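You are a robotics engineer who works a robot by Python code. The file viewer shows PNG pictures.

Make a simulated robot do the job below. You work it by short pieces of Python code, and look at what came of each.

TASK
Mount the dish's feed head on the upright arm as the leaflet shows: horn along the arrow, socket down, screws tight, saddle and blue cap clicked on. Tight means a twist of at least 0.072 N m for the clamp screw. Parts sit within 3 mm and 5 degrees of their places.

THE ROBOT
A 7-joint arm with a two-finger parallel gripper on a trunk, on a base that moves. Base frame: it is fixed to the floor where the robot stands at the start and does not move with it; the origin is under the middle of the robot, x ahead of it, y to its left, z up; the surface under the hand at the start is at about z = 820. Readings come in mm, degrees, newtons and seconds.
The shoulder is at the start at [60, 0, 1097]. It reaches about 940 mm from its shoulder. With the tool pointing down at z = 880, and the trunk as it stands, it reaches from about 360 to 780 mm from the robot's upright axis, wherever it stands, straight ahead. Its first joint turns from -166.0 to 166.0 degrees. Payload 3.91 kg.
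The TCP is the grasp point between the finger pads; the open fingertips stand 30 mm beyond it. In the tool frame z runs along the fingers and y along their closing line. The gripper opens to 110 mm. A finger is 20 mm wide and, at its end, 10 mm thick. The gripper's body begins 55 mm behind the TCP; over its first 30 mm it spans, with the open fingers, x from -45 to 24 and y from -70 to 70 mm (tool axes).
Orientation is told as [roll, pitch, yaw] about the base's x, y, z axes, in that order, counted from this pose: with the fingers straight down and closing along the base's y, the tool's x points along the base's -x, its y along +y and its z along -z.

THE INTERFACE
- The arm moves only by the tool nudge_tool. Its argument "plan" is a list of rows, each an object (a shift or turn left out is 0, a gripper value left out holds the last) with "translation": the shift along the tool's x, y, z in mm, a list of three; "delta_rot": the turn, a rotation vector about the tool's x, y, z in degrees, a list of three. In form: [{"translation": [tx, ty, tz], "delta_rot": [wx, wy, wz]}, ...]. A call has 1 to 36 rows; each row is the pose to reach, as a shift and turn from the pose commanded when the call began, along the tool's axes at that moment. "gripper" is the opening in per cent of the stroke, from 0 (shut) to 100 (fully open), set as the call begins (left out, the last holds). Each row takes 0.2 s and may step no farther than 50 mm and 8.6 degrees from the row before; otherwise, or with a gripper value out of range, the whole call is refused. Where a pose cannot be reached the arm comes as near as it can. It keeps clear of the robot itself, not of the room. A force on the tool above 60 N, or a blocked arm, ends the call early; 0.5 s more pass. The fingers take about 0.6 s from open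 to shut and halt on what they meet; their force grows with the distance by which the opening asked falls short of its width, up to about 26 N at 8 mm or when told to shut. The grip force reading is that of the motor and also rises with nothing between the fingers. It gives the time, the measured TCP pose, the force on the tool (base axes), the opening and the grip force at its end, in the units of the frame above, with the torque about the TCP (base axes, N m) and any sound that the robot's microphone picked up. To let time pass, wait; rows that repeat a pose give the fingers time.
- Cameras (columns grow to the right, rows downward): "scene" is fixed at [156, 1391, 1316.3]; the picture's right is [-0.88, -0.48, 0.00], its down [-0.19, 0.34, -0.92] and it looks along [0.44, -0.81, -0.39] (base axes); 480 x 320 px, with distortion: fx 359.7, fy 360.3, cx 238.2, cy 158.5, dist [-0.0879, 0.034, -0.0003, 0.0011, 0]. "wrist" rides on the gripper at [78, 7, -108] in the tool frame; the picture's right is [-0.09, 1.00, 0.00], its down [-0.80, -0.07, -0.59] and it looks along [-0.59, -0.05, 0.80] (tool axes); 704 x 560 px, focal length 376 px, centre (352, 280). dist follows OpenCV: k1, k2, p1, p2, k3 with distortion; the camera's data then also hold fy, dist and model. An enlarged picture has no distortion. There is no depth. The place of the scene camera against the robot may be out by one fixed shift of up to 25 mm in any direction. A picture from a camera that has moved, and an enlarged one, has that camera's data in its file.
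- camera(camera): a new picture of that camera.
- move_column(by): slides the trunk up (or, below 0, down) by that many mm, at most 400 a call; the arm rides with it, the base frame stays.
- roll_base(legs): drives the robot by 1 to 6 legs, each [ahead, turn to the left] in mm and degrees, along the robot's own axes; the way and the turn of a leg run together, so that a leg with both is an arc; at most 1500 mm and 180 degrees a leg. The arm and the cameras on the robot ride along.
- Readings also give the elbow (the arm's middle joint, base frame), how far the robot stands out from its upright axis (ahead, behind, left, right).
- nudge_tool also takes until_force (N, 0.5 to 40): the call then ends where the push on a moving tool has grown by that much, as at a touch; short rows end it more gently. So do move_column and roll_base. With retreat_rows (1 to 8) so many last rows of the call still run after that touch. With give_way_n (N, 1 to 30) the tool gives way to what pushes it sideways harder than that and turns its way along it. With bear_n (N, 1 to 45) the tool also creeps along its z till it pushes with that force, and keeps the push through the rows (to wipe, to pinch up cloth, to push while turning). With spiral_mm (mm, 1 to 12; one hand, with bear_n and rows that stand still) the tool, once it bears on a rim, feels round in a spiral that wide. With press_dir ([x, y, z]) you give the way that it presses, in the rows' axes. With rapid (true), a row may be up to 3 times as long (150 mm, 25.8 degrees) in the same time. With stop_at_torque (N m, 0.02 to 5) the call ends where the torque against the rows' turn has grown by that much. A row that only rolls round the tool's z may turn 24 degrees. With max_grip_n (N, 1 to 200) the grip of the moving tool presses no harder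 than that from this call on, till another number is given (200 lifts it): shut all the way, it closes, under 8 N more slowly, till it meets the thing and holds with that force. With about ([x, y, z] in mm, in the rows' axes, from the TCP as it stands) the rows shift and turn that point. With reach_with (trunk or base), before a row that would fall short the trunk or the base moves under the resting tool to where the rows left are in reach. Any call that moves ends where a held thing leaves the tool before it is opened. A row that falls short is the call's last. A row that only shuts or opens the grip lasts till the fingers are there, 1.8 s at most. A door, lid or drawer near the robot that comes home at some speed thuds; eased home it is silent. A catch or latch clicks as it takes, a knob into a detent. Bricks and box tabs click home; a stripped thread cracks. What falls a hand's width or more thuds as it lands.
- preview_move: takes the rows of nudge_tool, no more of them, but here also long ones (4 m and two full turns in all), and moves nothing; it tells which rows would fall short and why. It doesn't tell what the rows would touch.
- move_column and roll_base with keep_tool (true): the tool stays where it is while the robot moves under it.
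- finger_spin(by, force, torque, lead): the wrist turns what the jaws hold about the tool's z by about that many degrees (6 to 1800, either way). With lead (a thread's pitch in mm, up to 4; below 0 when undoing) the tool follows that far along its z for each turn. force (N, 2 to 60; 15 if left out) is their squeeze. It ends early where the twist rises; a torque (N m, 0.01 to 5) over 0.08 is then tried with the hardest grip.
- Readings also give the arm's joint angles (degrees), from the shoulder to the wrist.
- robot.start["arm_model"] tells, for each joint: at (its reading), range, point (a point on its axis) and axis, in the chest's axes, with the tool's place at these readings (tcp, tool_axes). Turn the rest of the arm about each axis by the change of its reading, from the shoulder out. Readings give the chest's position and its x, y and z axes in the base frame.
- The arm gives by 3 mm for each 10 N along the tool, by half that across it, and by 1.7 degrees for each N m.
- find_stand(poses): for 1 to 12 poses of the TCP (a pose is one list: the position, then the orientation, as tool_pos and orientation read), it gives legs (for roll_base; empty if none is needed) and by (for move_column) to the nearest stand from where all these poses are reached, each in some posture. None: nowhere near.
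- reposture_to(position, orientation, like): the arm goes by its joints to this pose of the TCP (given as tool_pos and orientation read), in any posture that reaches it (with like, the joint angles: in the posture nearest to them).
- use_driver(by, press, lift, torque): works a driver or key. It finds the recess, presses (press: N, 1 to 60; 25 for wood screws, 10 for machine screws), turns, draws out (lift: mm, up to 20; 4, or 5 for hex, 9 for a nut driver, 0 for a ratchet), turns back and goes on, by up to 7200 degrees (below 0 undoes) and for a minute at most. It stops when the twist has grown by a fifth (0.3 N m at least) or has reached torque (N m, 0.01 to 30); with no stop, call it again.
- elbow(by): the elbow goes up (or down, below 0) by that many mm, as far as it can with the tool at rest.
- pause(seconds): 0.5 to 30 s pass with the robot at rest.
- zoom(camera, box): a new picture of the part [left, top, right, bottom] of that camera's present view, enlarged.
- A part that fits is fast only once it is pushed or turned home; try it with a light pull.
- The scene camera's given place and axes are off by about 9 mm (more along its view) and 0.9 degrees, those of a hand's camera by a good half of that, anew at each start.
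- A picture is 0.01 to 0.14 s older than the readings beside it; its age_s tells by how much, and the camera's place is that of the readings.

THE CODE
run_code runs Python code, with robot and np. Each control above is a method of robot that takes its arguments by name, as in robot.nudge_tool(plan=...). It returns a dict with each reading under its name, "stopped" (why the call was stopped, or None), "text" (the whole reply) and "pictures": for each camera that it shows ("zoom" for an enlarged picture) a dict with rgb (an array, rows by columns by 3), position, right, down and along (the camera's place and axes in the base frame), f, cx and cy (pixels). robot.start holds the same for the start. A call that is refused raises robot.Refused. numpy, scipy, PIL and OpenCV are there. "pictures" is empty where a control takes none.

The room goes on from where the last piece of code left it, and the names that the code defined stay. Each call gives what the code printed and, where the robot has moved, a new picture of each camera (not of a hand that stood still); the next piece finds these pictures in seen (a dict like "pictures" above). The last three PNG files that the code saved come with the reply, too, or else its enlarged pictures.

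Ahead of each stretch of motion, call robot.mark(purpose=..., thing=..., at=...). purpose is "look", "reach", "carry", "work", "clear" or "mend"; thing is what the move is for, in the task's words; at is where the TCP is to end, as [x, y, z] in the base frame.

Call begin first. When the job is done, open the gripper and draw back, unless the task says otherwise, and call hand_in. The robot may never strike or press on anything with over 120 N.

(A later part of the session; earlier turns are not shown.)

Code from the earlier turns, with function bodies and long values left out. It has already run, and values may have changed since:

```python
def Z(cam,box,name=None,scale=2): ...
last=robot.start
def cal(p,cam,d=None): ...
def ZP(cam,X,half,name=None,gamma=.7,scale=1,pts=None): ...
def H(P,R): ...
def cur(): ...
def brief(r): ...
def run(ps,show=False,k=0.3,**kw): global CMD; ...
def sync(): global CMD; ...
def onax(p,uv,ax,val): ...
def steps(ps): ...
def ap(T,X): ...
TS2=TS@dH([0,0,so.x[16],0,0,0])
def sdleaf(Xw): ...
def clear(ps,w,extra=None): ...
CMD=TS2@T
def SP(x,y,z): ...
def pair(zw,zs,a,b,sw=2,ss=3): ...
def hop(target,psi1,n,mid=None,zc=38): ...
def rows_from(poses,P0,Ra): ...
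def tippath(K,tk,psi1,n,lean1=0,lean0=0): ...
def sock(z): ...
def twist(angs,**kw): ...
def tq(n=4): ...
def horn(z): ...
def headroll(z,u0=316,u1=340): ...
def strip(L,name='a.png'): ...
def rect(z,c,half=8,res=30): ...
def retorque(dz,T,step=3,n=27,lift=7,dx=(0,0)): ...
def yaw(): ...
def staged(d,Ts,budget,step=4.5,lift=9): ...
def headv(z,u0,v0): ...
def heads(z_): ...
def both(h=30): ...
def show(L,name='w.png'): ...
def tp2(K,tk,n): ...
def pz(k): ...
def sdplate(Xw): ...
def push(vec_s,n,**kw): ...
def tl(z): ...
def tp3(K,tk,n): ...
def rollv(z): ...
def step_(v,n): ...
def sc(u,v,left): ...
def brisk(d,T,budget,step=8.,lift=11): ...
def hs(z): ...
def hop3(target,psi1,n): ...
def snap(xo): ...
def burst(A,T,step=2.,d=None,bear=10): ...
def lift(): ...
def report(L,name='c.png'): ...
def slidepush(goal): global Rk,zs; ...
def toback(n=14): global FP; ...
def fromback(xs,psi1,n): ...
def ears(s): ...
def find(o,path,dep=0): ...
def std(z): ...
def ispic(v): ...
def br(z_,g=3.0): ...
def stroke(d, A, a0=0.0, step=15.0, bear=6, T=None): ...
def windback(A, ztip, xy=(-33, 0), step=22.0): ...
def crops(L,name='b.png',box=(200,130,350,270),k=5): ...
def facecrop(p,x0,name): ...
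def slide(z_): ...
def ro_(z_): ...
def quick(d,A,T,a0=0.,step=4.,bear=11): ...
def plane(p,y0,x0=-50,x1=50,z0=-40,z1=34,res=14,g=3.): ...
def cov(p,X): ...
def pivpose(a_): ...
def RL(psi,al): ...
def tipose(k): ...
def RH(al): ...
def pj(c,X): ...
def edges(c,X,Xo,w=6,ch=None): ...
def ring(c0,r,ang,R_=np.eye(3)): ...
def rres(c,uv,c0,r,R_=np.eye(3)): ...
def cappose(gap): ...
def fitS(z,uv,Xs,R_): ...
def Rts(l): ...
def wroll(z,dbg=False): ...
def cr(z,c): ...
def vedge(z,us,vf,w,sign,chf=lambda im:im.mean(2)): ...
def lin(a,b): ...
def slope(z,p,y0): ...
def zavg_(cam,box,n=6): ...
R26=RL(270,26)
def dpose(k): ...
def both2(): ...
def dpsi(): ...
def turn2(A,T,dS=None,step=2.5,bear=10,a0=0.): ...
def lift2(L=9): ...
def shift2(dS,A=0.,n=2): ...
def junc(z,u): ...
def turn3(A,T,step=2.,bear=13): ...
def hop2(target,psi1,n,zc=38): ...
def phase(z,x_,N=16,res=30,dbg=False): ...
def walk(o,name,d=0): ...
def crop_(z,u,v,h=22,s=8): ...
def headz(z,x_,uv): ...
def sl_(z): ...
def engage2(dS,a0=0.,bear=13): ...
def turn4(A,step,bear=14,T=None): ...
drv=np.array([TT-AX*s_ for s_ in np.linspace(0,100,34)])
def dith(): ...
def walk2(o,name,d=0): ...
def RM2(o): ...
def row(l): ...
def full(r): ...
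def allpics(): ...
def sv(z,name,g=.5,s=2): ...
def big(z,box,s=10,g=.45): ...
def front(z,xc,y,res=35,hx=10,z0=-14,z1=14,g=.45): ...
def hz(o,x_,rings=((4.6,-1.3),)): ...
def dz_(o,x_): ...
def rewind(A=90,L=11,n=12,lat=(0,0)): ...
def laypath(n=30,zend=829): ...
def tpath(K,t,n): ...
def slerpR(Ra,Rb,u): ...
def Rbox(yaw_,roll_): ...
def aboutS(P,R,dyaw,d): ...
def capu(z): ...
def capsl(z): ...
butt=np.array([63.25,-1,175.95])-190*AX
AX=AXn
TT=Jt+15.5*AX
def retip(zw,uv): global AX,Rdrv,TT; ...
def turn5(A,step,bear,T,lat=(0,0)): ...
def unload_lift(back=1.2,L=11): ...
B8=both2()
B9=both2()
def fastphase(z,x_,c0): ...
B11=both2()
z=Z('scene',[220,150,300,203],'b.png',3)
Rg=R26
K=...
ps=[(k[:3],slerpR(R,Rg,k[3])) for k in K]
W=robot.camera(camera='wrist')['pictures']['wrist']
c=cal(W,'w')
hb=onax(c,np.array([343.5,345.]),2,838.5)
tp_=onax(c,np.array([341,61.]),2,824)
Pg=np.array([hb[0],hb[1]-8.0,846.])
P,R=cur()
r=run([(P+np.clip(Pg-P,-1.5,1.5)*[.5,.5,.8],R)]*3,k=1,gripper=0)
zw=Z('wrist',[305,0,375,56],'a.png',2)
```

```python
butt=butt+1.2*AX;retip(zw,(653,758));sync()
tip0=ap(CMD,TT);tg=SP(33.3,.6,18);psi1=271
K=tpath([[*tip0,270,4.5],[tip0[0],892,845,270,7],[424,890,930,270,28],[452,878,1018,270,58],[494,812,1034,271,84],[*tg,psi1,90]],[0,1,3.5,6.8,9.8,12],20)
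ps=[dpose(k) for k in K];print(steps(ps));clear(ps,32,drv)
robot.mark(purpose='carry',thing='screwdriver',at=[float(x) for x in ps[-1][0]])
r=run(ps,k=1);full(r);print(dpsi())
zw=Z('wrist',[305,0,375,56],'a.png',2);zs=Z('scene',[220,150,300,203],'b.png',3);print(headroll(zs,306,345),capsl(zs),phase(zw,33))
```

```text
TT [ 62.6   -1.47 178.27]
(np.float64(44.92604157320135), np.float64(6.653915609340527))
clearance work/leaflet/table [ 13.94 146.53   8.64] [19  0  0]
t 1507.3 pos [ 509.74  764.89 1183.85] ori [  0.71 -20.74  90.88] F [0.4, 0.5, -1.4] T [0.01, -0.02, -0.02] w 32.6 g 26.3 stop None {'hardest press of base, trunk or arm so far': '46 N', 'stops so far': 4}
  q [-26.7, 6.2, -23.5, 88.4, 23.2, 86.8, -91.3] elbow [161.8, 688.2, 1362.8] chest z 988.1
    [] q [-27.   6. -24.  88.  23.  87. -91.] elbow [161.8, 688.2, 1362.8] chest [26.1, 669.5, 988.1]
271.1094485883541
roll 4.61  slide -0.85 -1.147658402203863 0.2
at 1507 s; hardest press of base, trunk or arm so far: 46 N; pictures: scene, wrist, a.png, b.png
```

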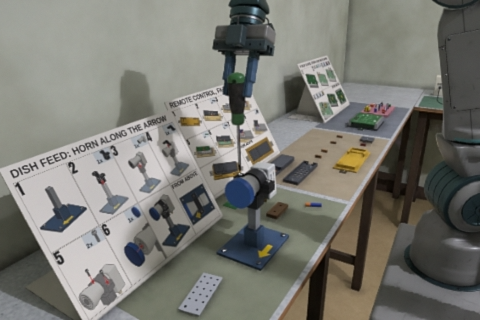

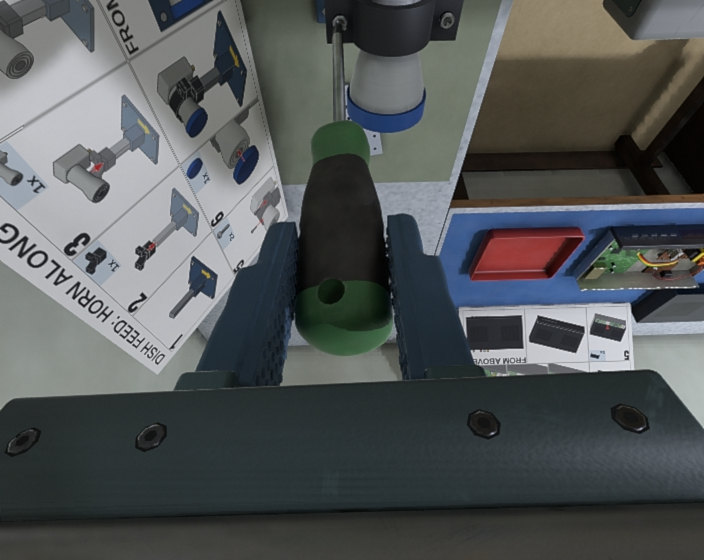

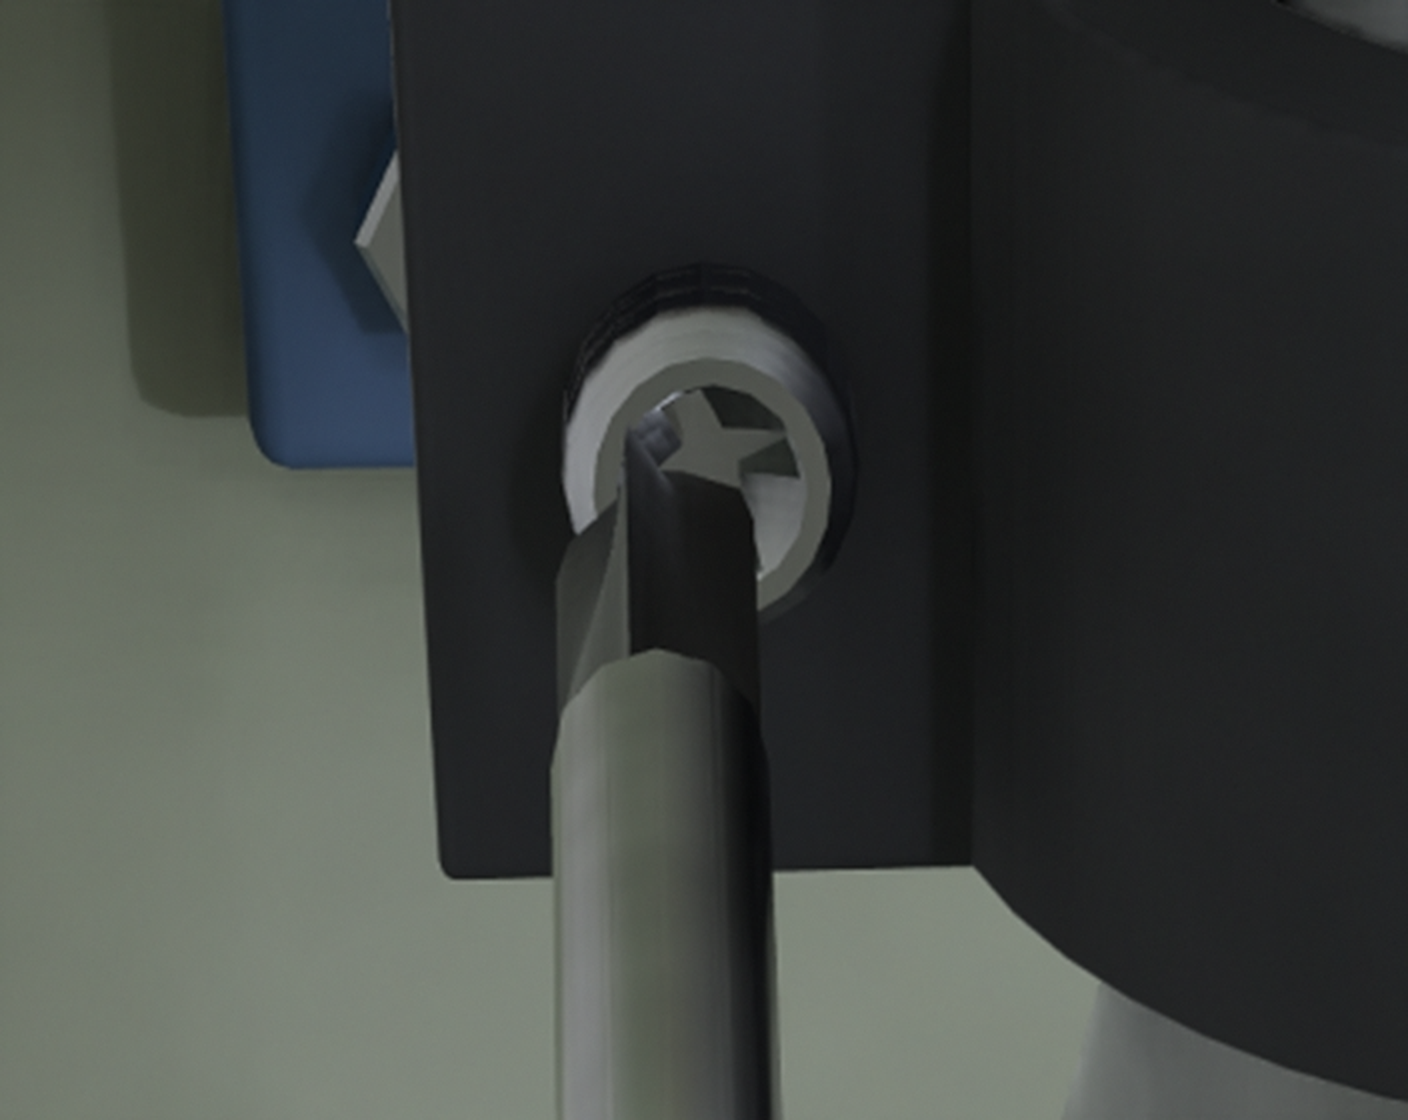

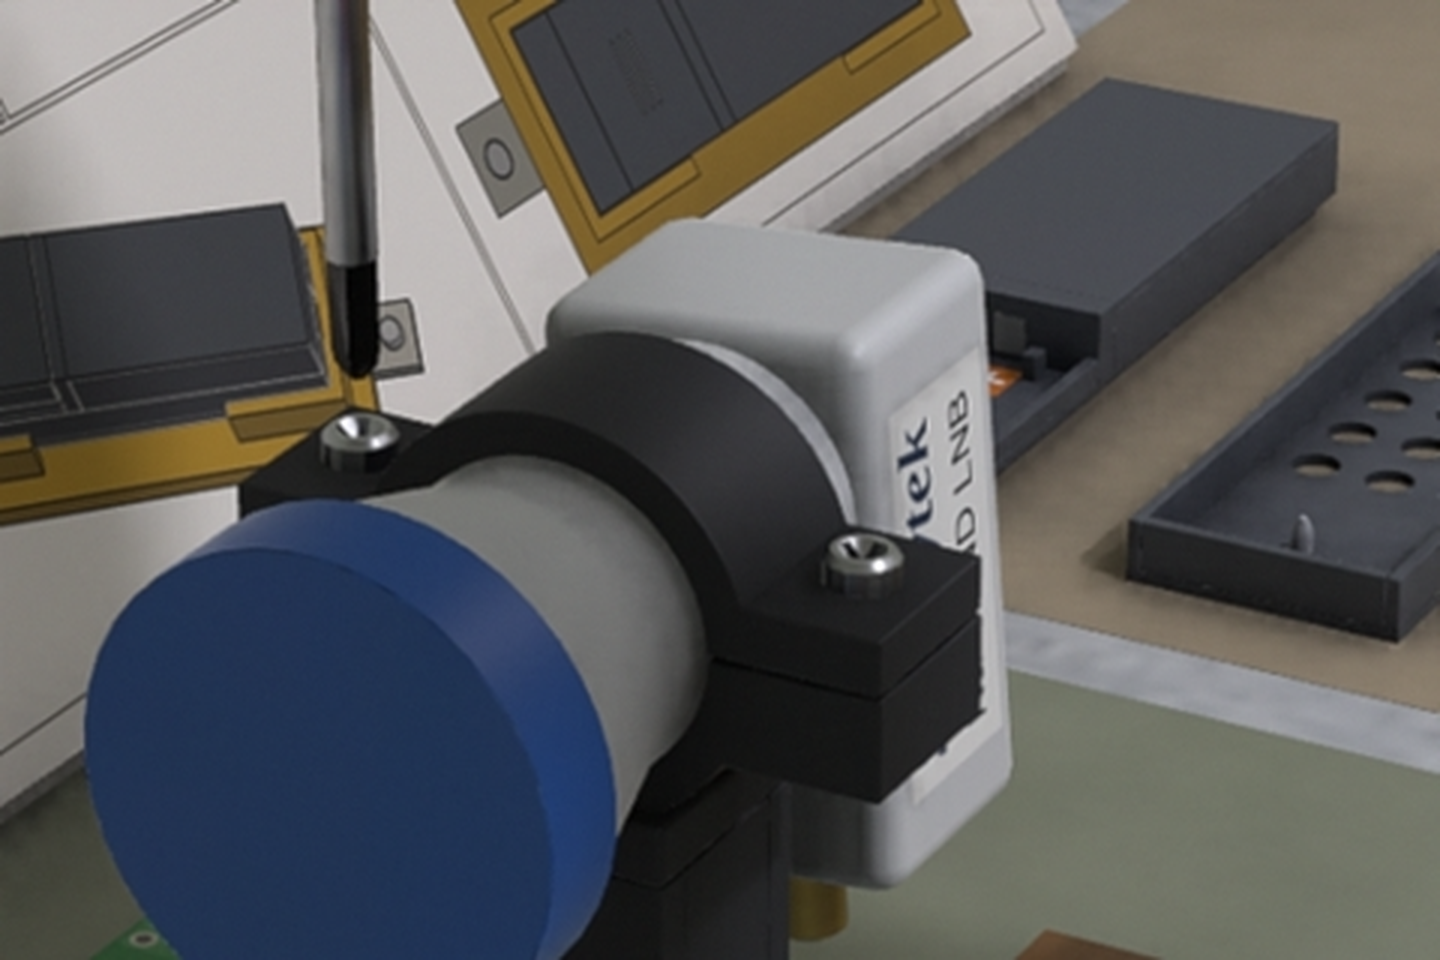

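```python
Xh=pair(zw,zs,(712,493),(360,430))[0];Xj=pair(zw,zs,(659,757),(352,262))[0];dS=Xh-(Xj-[0,0,15.5]);print(Xh,Xj,dS)
robot.mark(purpose='work',thing='clamp screw',at=[float(x) for x in cur()[0]+TS2[:3,:3]@dS])
shift2([dS[0],dS[1],dS[2]+2.5],-2,1)
r=engage2([0,0,-2.5]);full(r)
j=junc(Z('scene',[220,150,300,203]),120);print(j)
if j>332:
    r=turn5(30,2.0,18,0.48)
    if r['stopped']: r=unload_lift(.8,16)
zw=Z('wrist',[305,0,375,56],'a.png',2);zs=Z('scene',[220,150,300,203],'b.png',3);print(dz_(zs,-33),dz_(zs,33),capsl(zs),headroll(zs,306,345))
B12=both2();show([B8,B12],'c.png');print(phase(B12[0],-33),phase(B12[1],33),phase(zw,33))
```

```text
[33.16 -0.02 11.56] [34.99 -1.91 31.91] [-1.83  1.89 -4.85]
engage 1509.4 [-0.5, 0.5, 10.9] [0.15, 0.05, 0.01] None None psi 273.3 tip [33.45  1.4   8.27]
    [] q [-26.   6. -23.  90.  24.  86. -94.] elbow [165.1, 684.1, 1361.0] chest [26.1, 669.3, 988.0]
337.5
tilt fixed 0.5 turned 23.6 1513.1 psi 249.7 tip [34.9  4.1  8.6] F [-1.2, 0.0, -1.3] Tz 0.15 stopped in row 14: the torque grew by th 
    ['stopped in row 14: the torque grew by the amount asked; the commanded pose is now the measured one'] q [-29.   1. -22.  96.  20.  75. -69.] elbow [127.5, 671.6, 1367.4] chest [26.6, 669.4, 987.8]
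lift 1514.5 psi 250.1 tip [34.8  3.9 25.3] F [-0.4, 0.3, -1.4] Tz -0.00  
    [] q [-28.   1. -22.  93.  20.  78. -68.] elbow [128.6, 670.5, 1366.4] chest [27.9, 669.8, 990.0]
-0.08920634920634928 0.021904761904761923 -1.0870523415978015 roll 4.68  slide -0.97
0.0 18.3 17.7
at 1515 s; hardest press of base, trunk or arm so far: 46 N; pictures: scene, wrist, a.png, b.png, c.png
```

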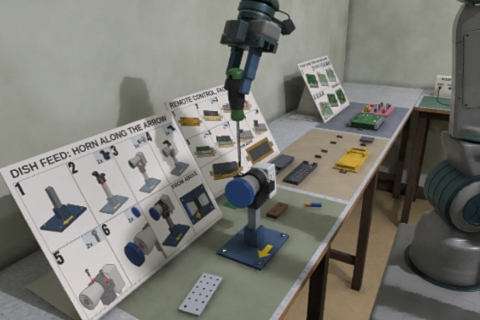

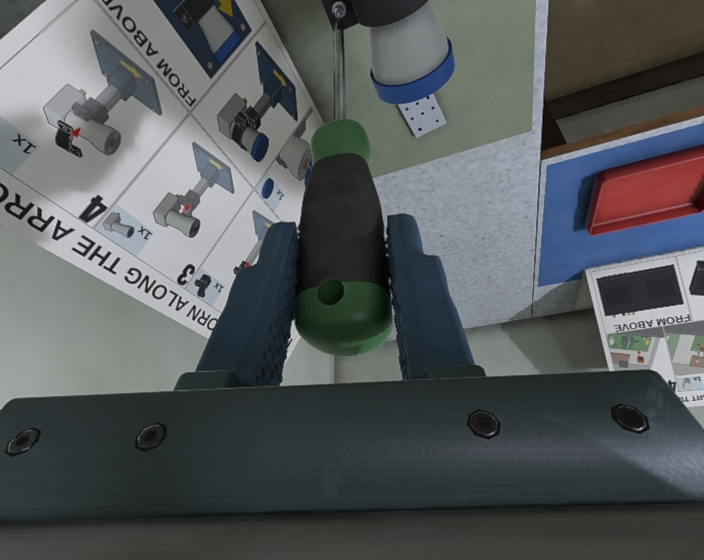

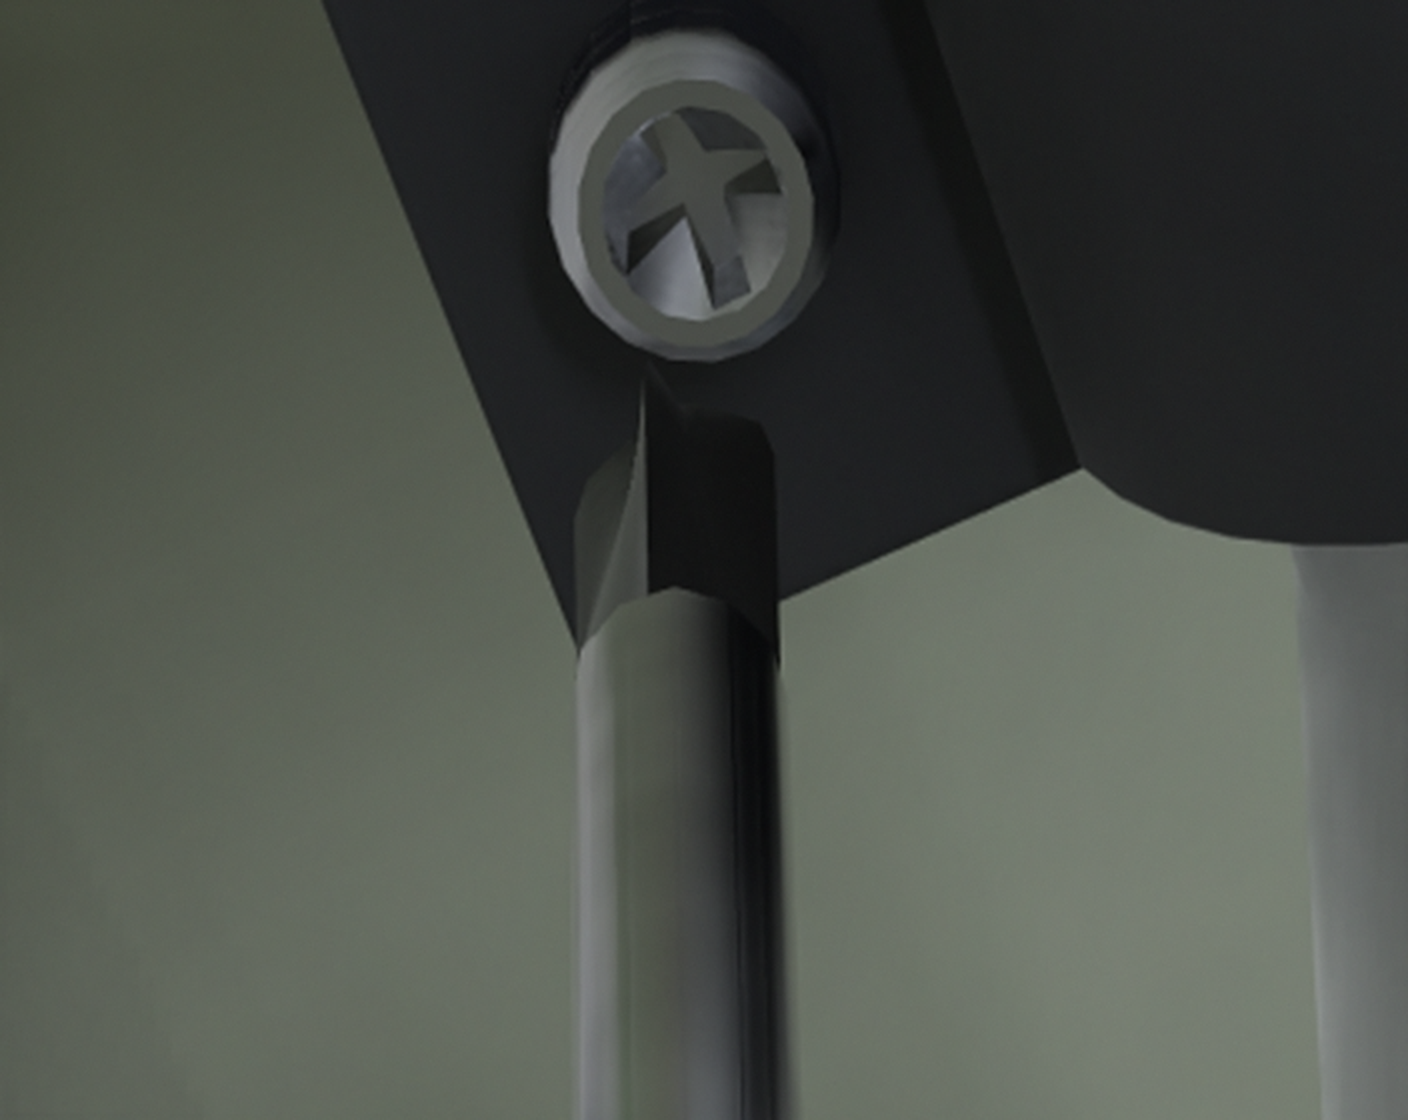

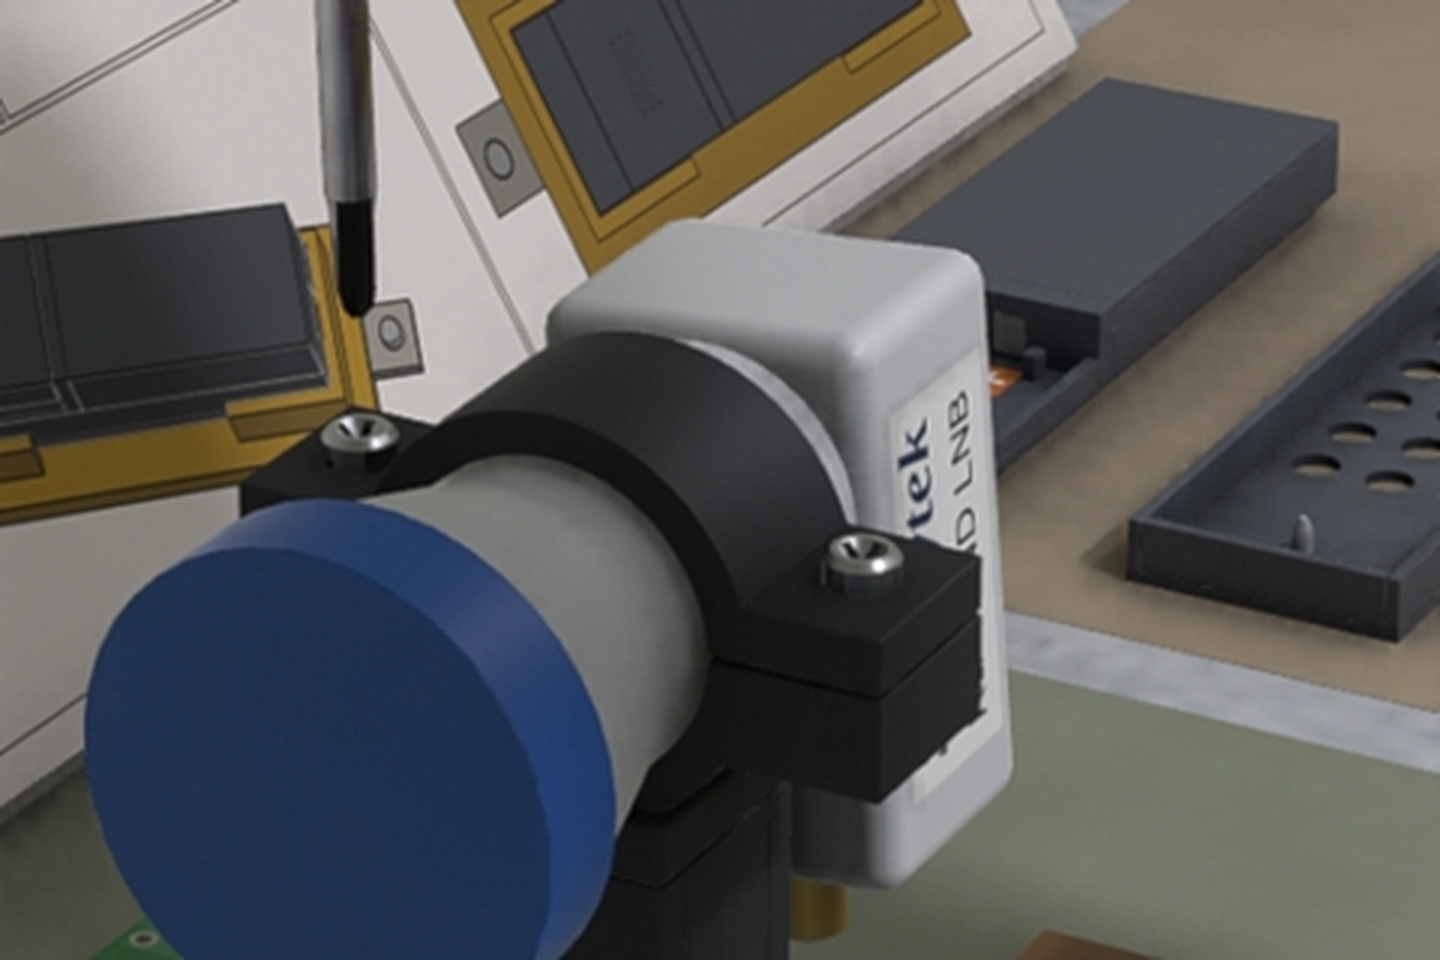

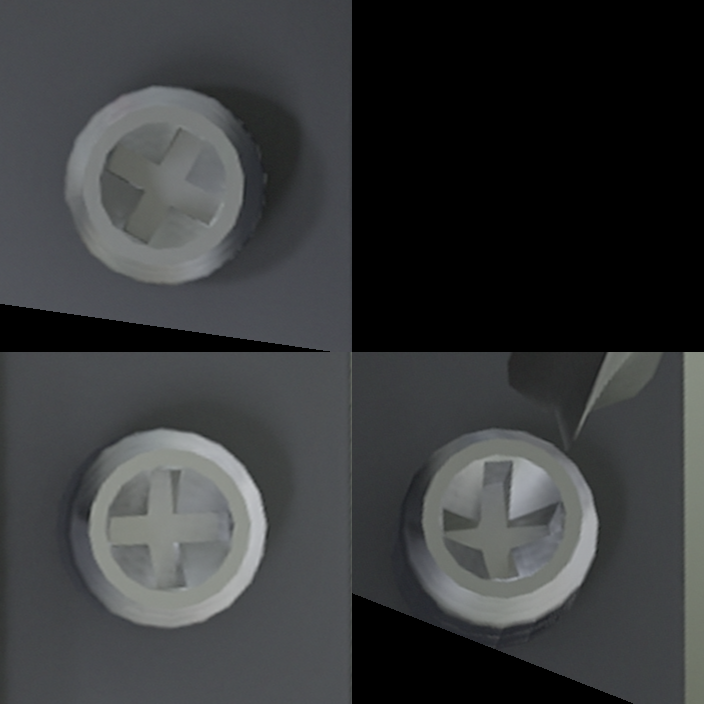

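```python
retip(zw,(678,695));sync()
ps=hop2([-33,.8,17],324.5,12);print(steps(ps));clear(ps,32,drv)
robot.mark(purpose='reach',thing='clamp screw',at=[float(x) for x in ps[-1][0]])
r=run(ps,k=1);full(r);print(dpsi())
zw=Z('wrist',[305,0,375,56],'a.png',2);zs=Z('scene',[220,150,300,203],'b.png',3);print(phase(zw,-33),phase(Z('wrist',[305,0,375,56]),-33))
```

```text
TT [ 64.24  -0.49 177.64]
(np.float64(12.635668642172876), np.float64(6.763901101219884))
clearance work/leaflet/table [ 10.92 170.26 177.6 ] [11  0 11]
t 1517.5 pos [ 445.5   773.93 1182.37] ori [  0.06 -21.39 144.74] F [0.1, 0.2, -0.9] T [-0.02, 0.01, 0.0] w 32.6 g 25.8 stop None {'hardest press of base, trunk or arm so far': '46 N', 'stops so far': 4}
  q [-26.0, 5.7, -16.9, 88.9, 16.1, 101.5, -136.8] elbow [155.8, 689.0, 1364.1] chest z 989.9
    [] q [ -26.    6.  -17.   89.   16.  102. -137.] elbow [155.8, 689.0, 1364.1] chest [28.1, 670.0, 989.9]
324.73221381134596
16.8 16.8
at 1518 s; hardest press of base, trunk or arm so far: 46 N; pictures: scene, wrist, a.png, b.png
```

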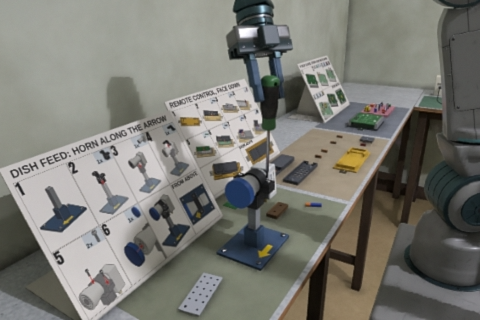

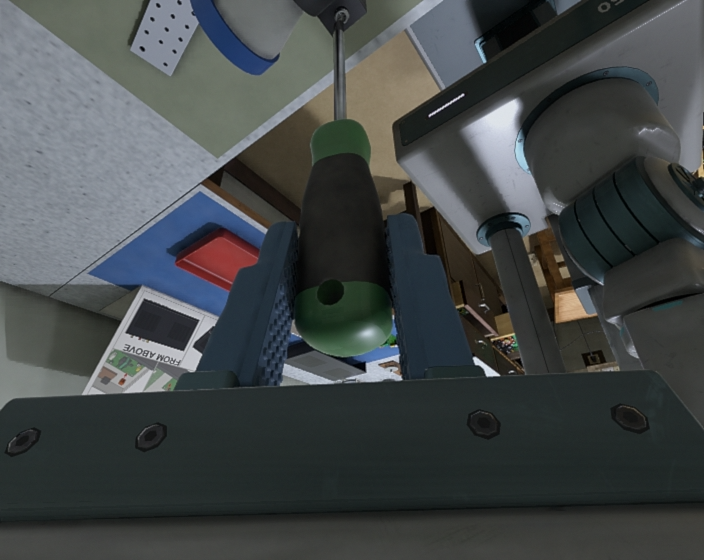

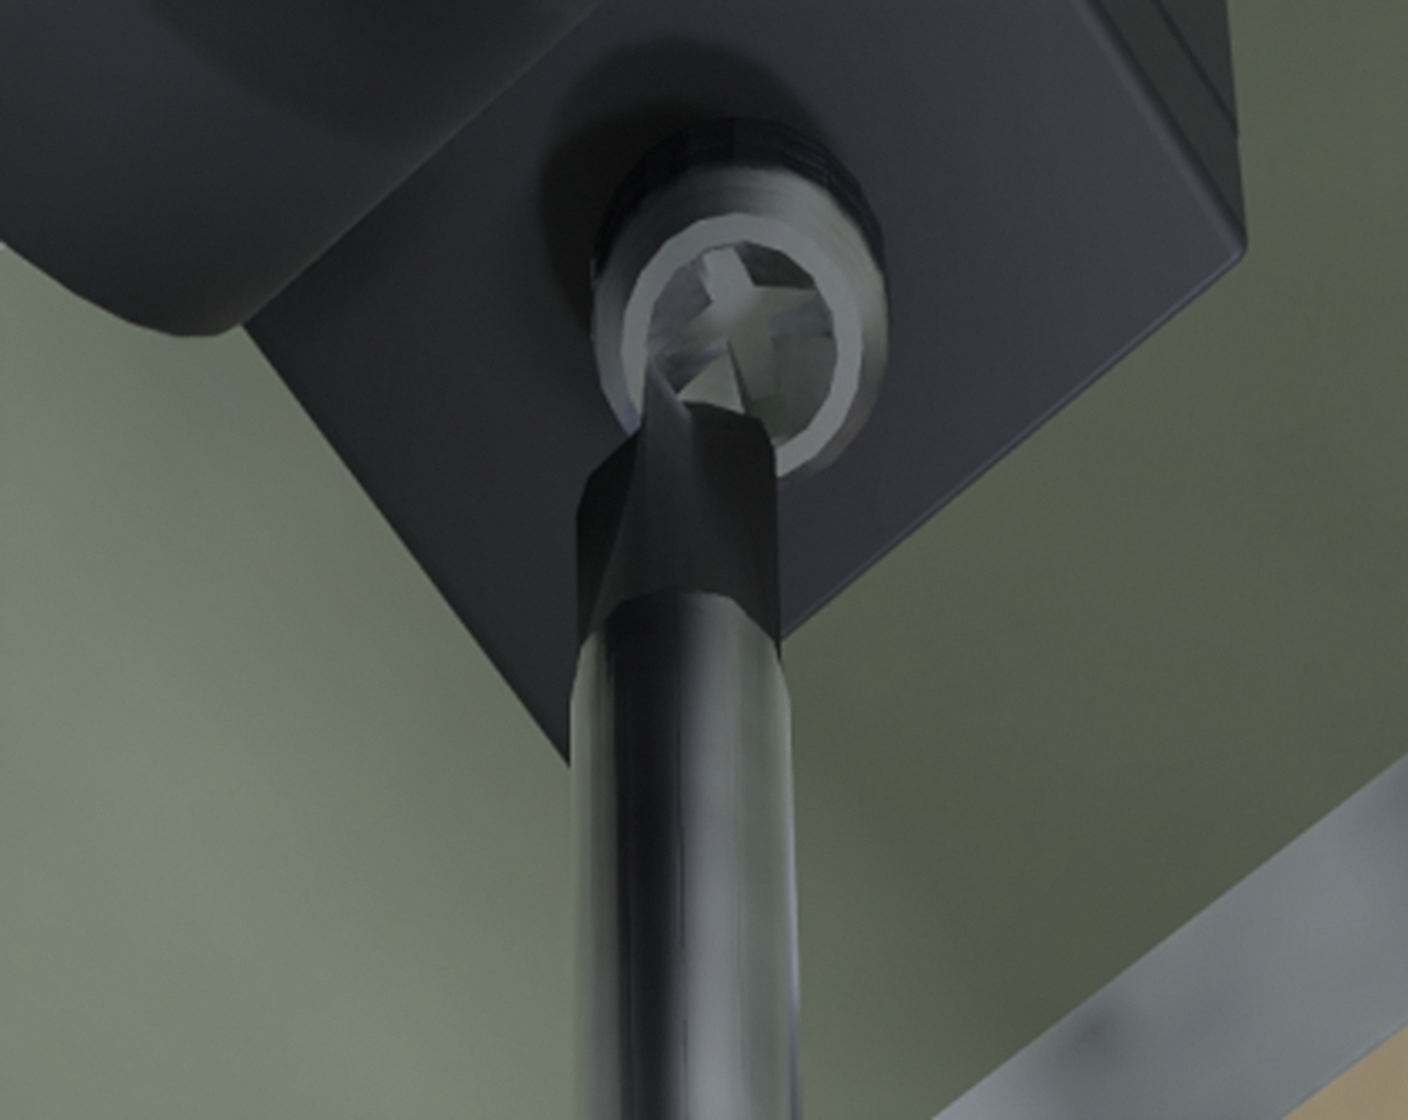

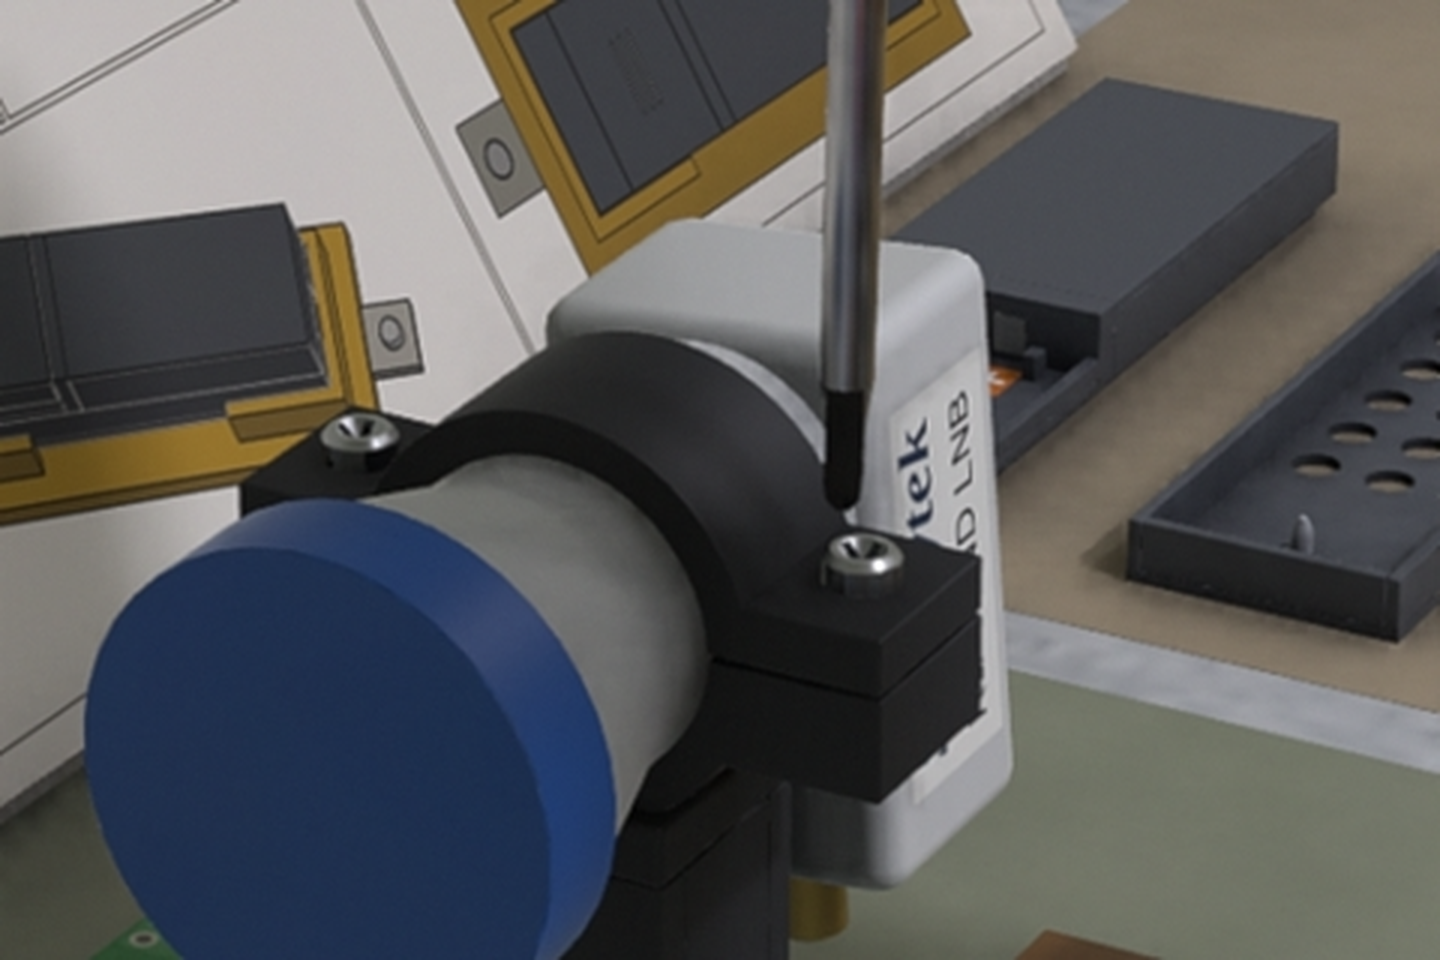

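```python
zw=Z('wrist',[305,0,375,56],'a.png',2); zs=Z('scene',[220,150,300,203],'b.png',3)
Xh=pair(zw,zs,(742,347),(863,549))[0];Xj=pair(zw,zs,(680,697),(848,388))[0];dS=Xh-(Xj-[0,0,15.5]);print(Xh,Xj,dS)
```

```text
[-33.04  -0.22  11.42] [-31.97   1.57  31.71] [-1.07 -1.79 -4.79]
at 1518 s; hardest press of base, trunk or arm so far: 46 N; pictures: a.png, b.png
```

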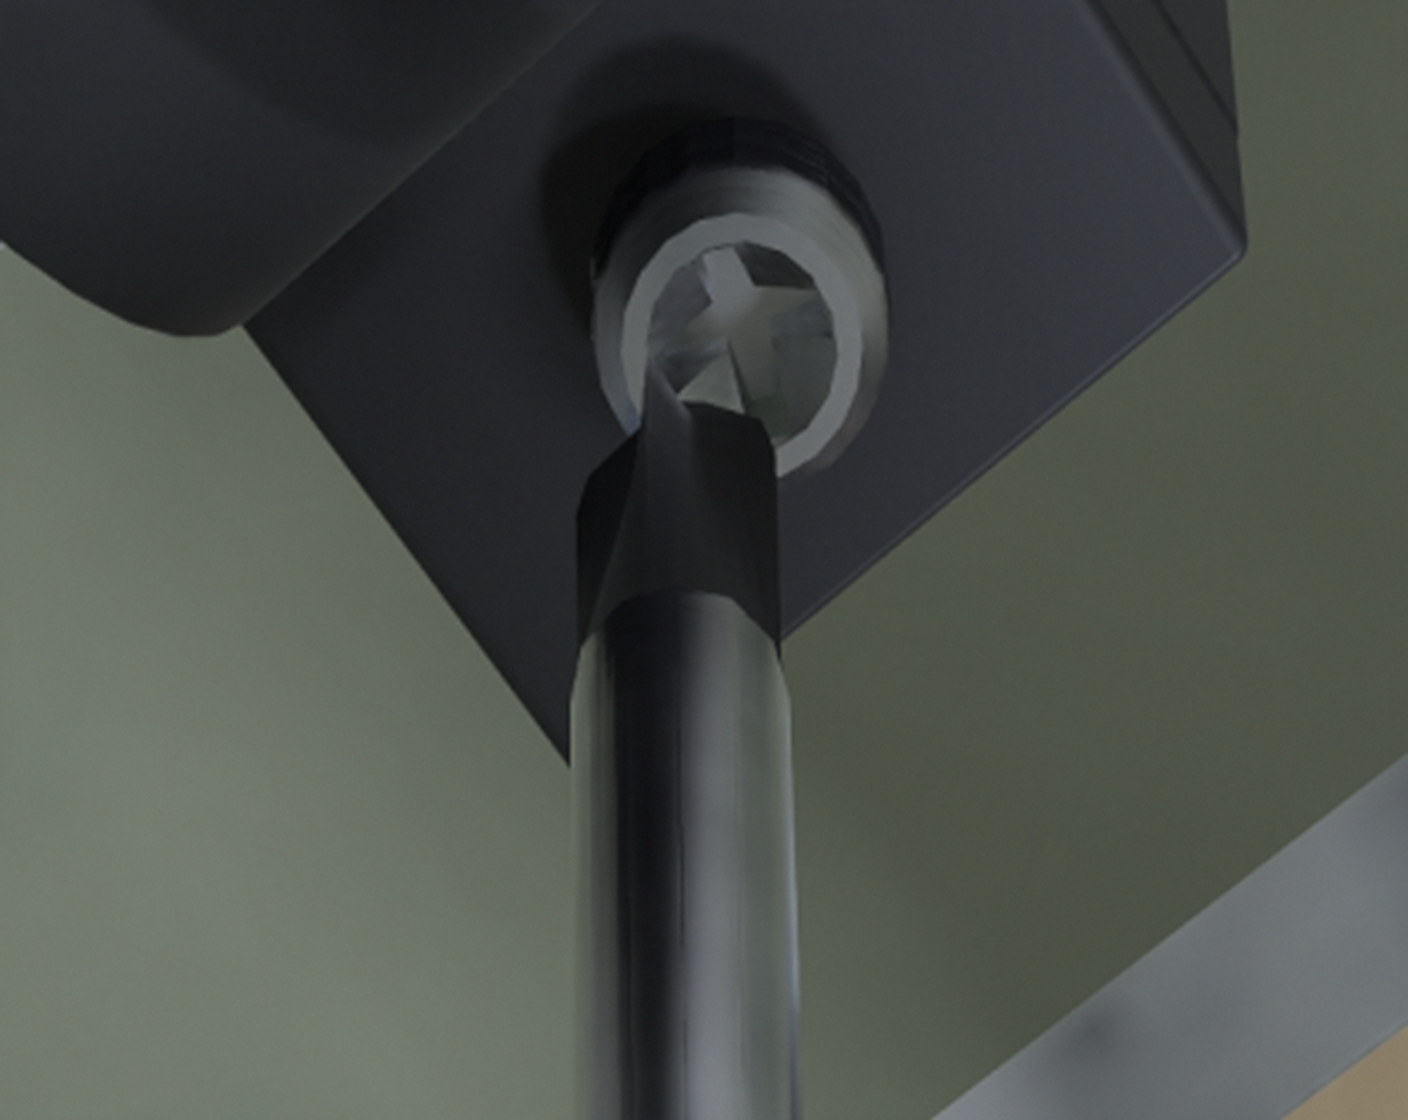

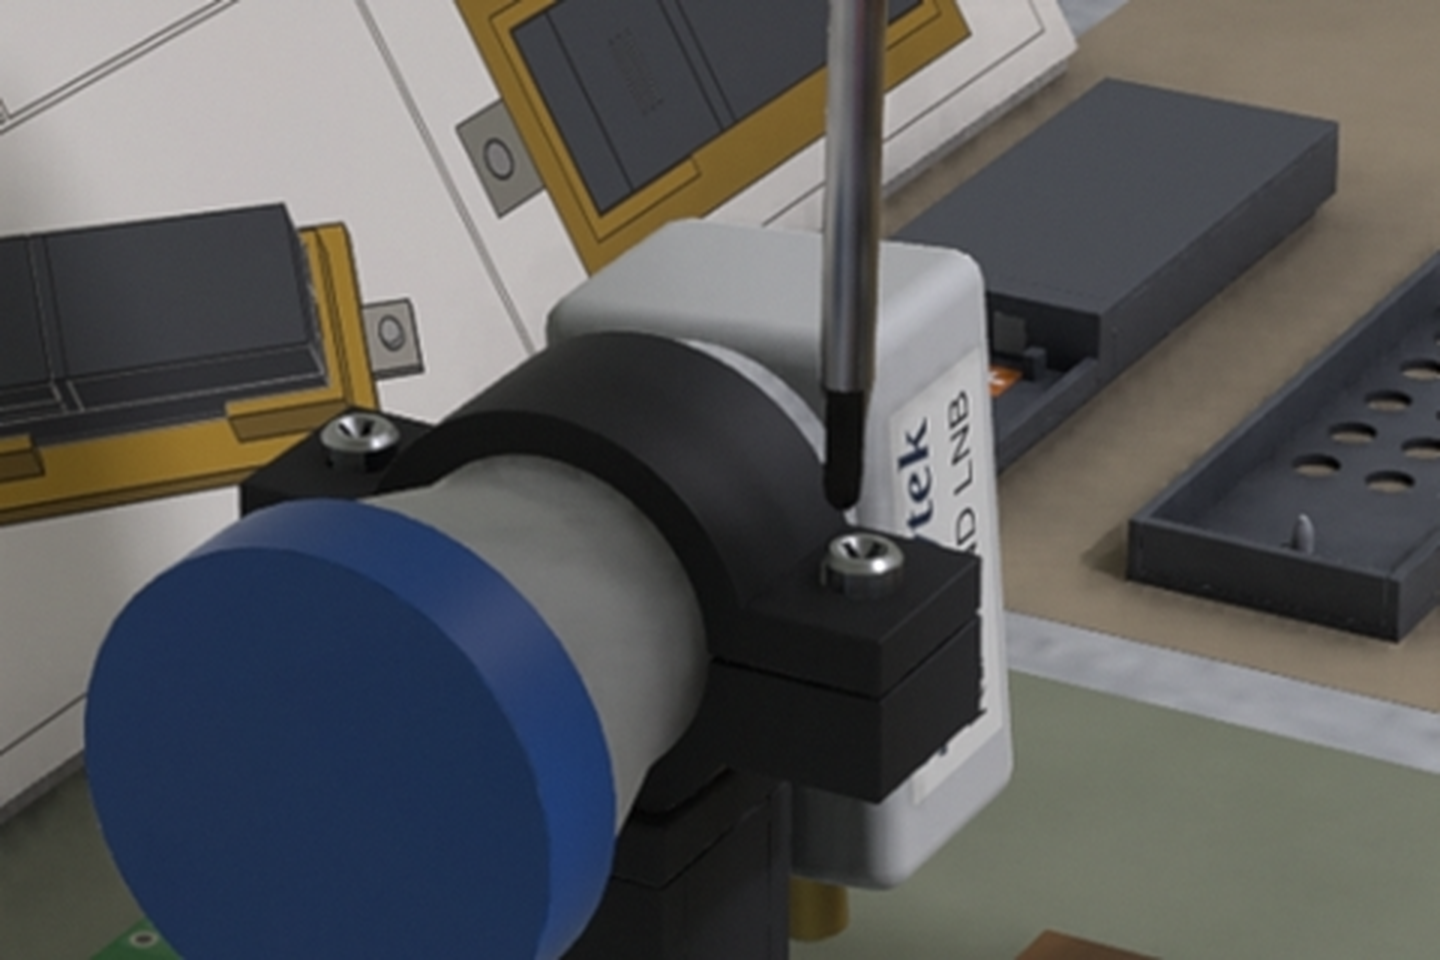

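```python
robot.mark(purpose='work',thing='clamp screw',at=(cur()[0]+np.array([0,0,-9.])).tolist())
shift2([dS[0],dS[1],dS[2]+2.5],0,1); r=engage2([0,0,-2.5])
jj=junc(Z('scene',[220,150,300,203]),288);print('junc',jj)
if jj>449:
    r=turn5(28,2.0,18,0.48)
    if r['stopped']: unload_lift(.8,16)
zw=Z('wrist',[305,0,375,56],'a.png',2); zs=Z('scene',[220,150,300,203],'b.png',3)
print('phase',phase(zw,-33),'roll',headroll(zs,306,345),'cap',capsl(zs))
```

```text
engage 1519.4 [-1.3, 0.3, 13.7] [0.09, 0.18, 0.01] None None psi 324.7 tip [-34.85   0.86   7.4 ]
junc 457.5
tilt fixed 0.2 turned 21.6 1523.3 psi 303.1 tip [-33.1   0.9   7.7] F [-0.6, 0.5, -0.7] Tz 0.04 stopped in row 14: the torque grew by th 
    ['stopped in row 14: the torque grew by the amount asked; the commanded pose is now the measured one'] q [ -25.    1.  -18.   95.   20.   93. -118.] elbow [130.5, 673.5, 1366.1] chest [26.6, 668.6, 989.0]
lift 1524.8 psi 304.1 tip [-32.4   0.2  24.6] F [-0.4, 0.3, -1.1] Tz -0.04  
    [] q [ -25.    1.  -18.   93.   20.   96. -119.] elbow [131.6, 676.8, 1367.9] chest [26.7, 669.5, 987.7]
phase 12.7 roll roll 4.71  slide -1.14 cap -1.5057851239669522
at 1525 s; hardest press of base, trunk or arm so far: 46 N; pictures: scene, wrist, a.png, b.png
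```

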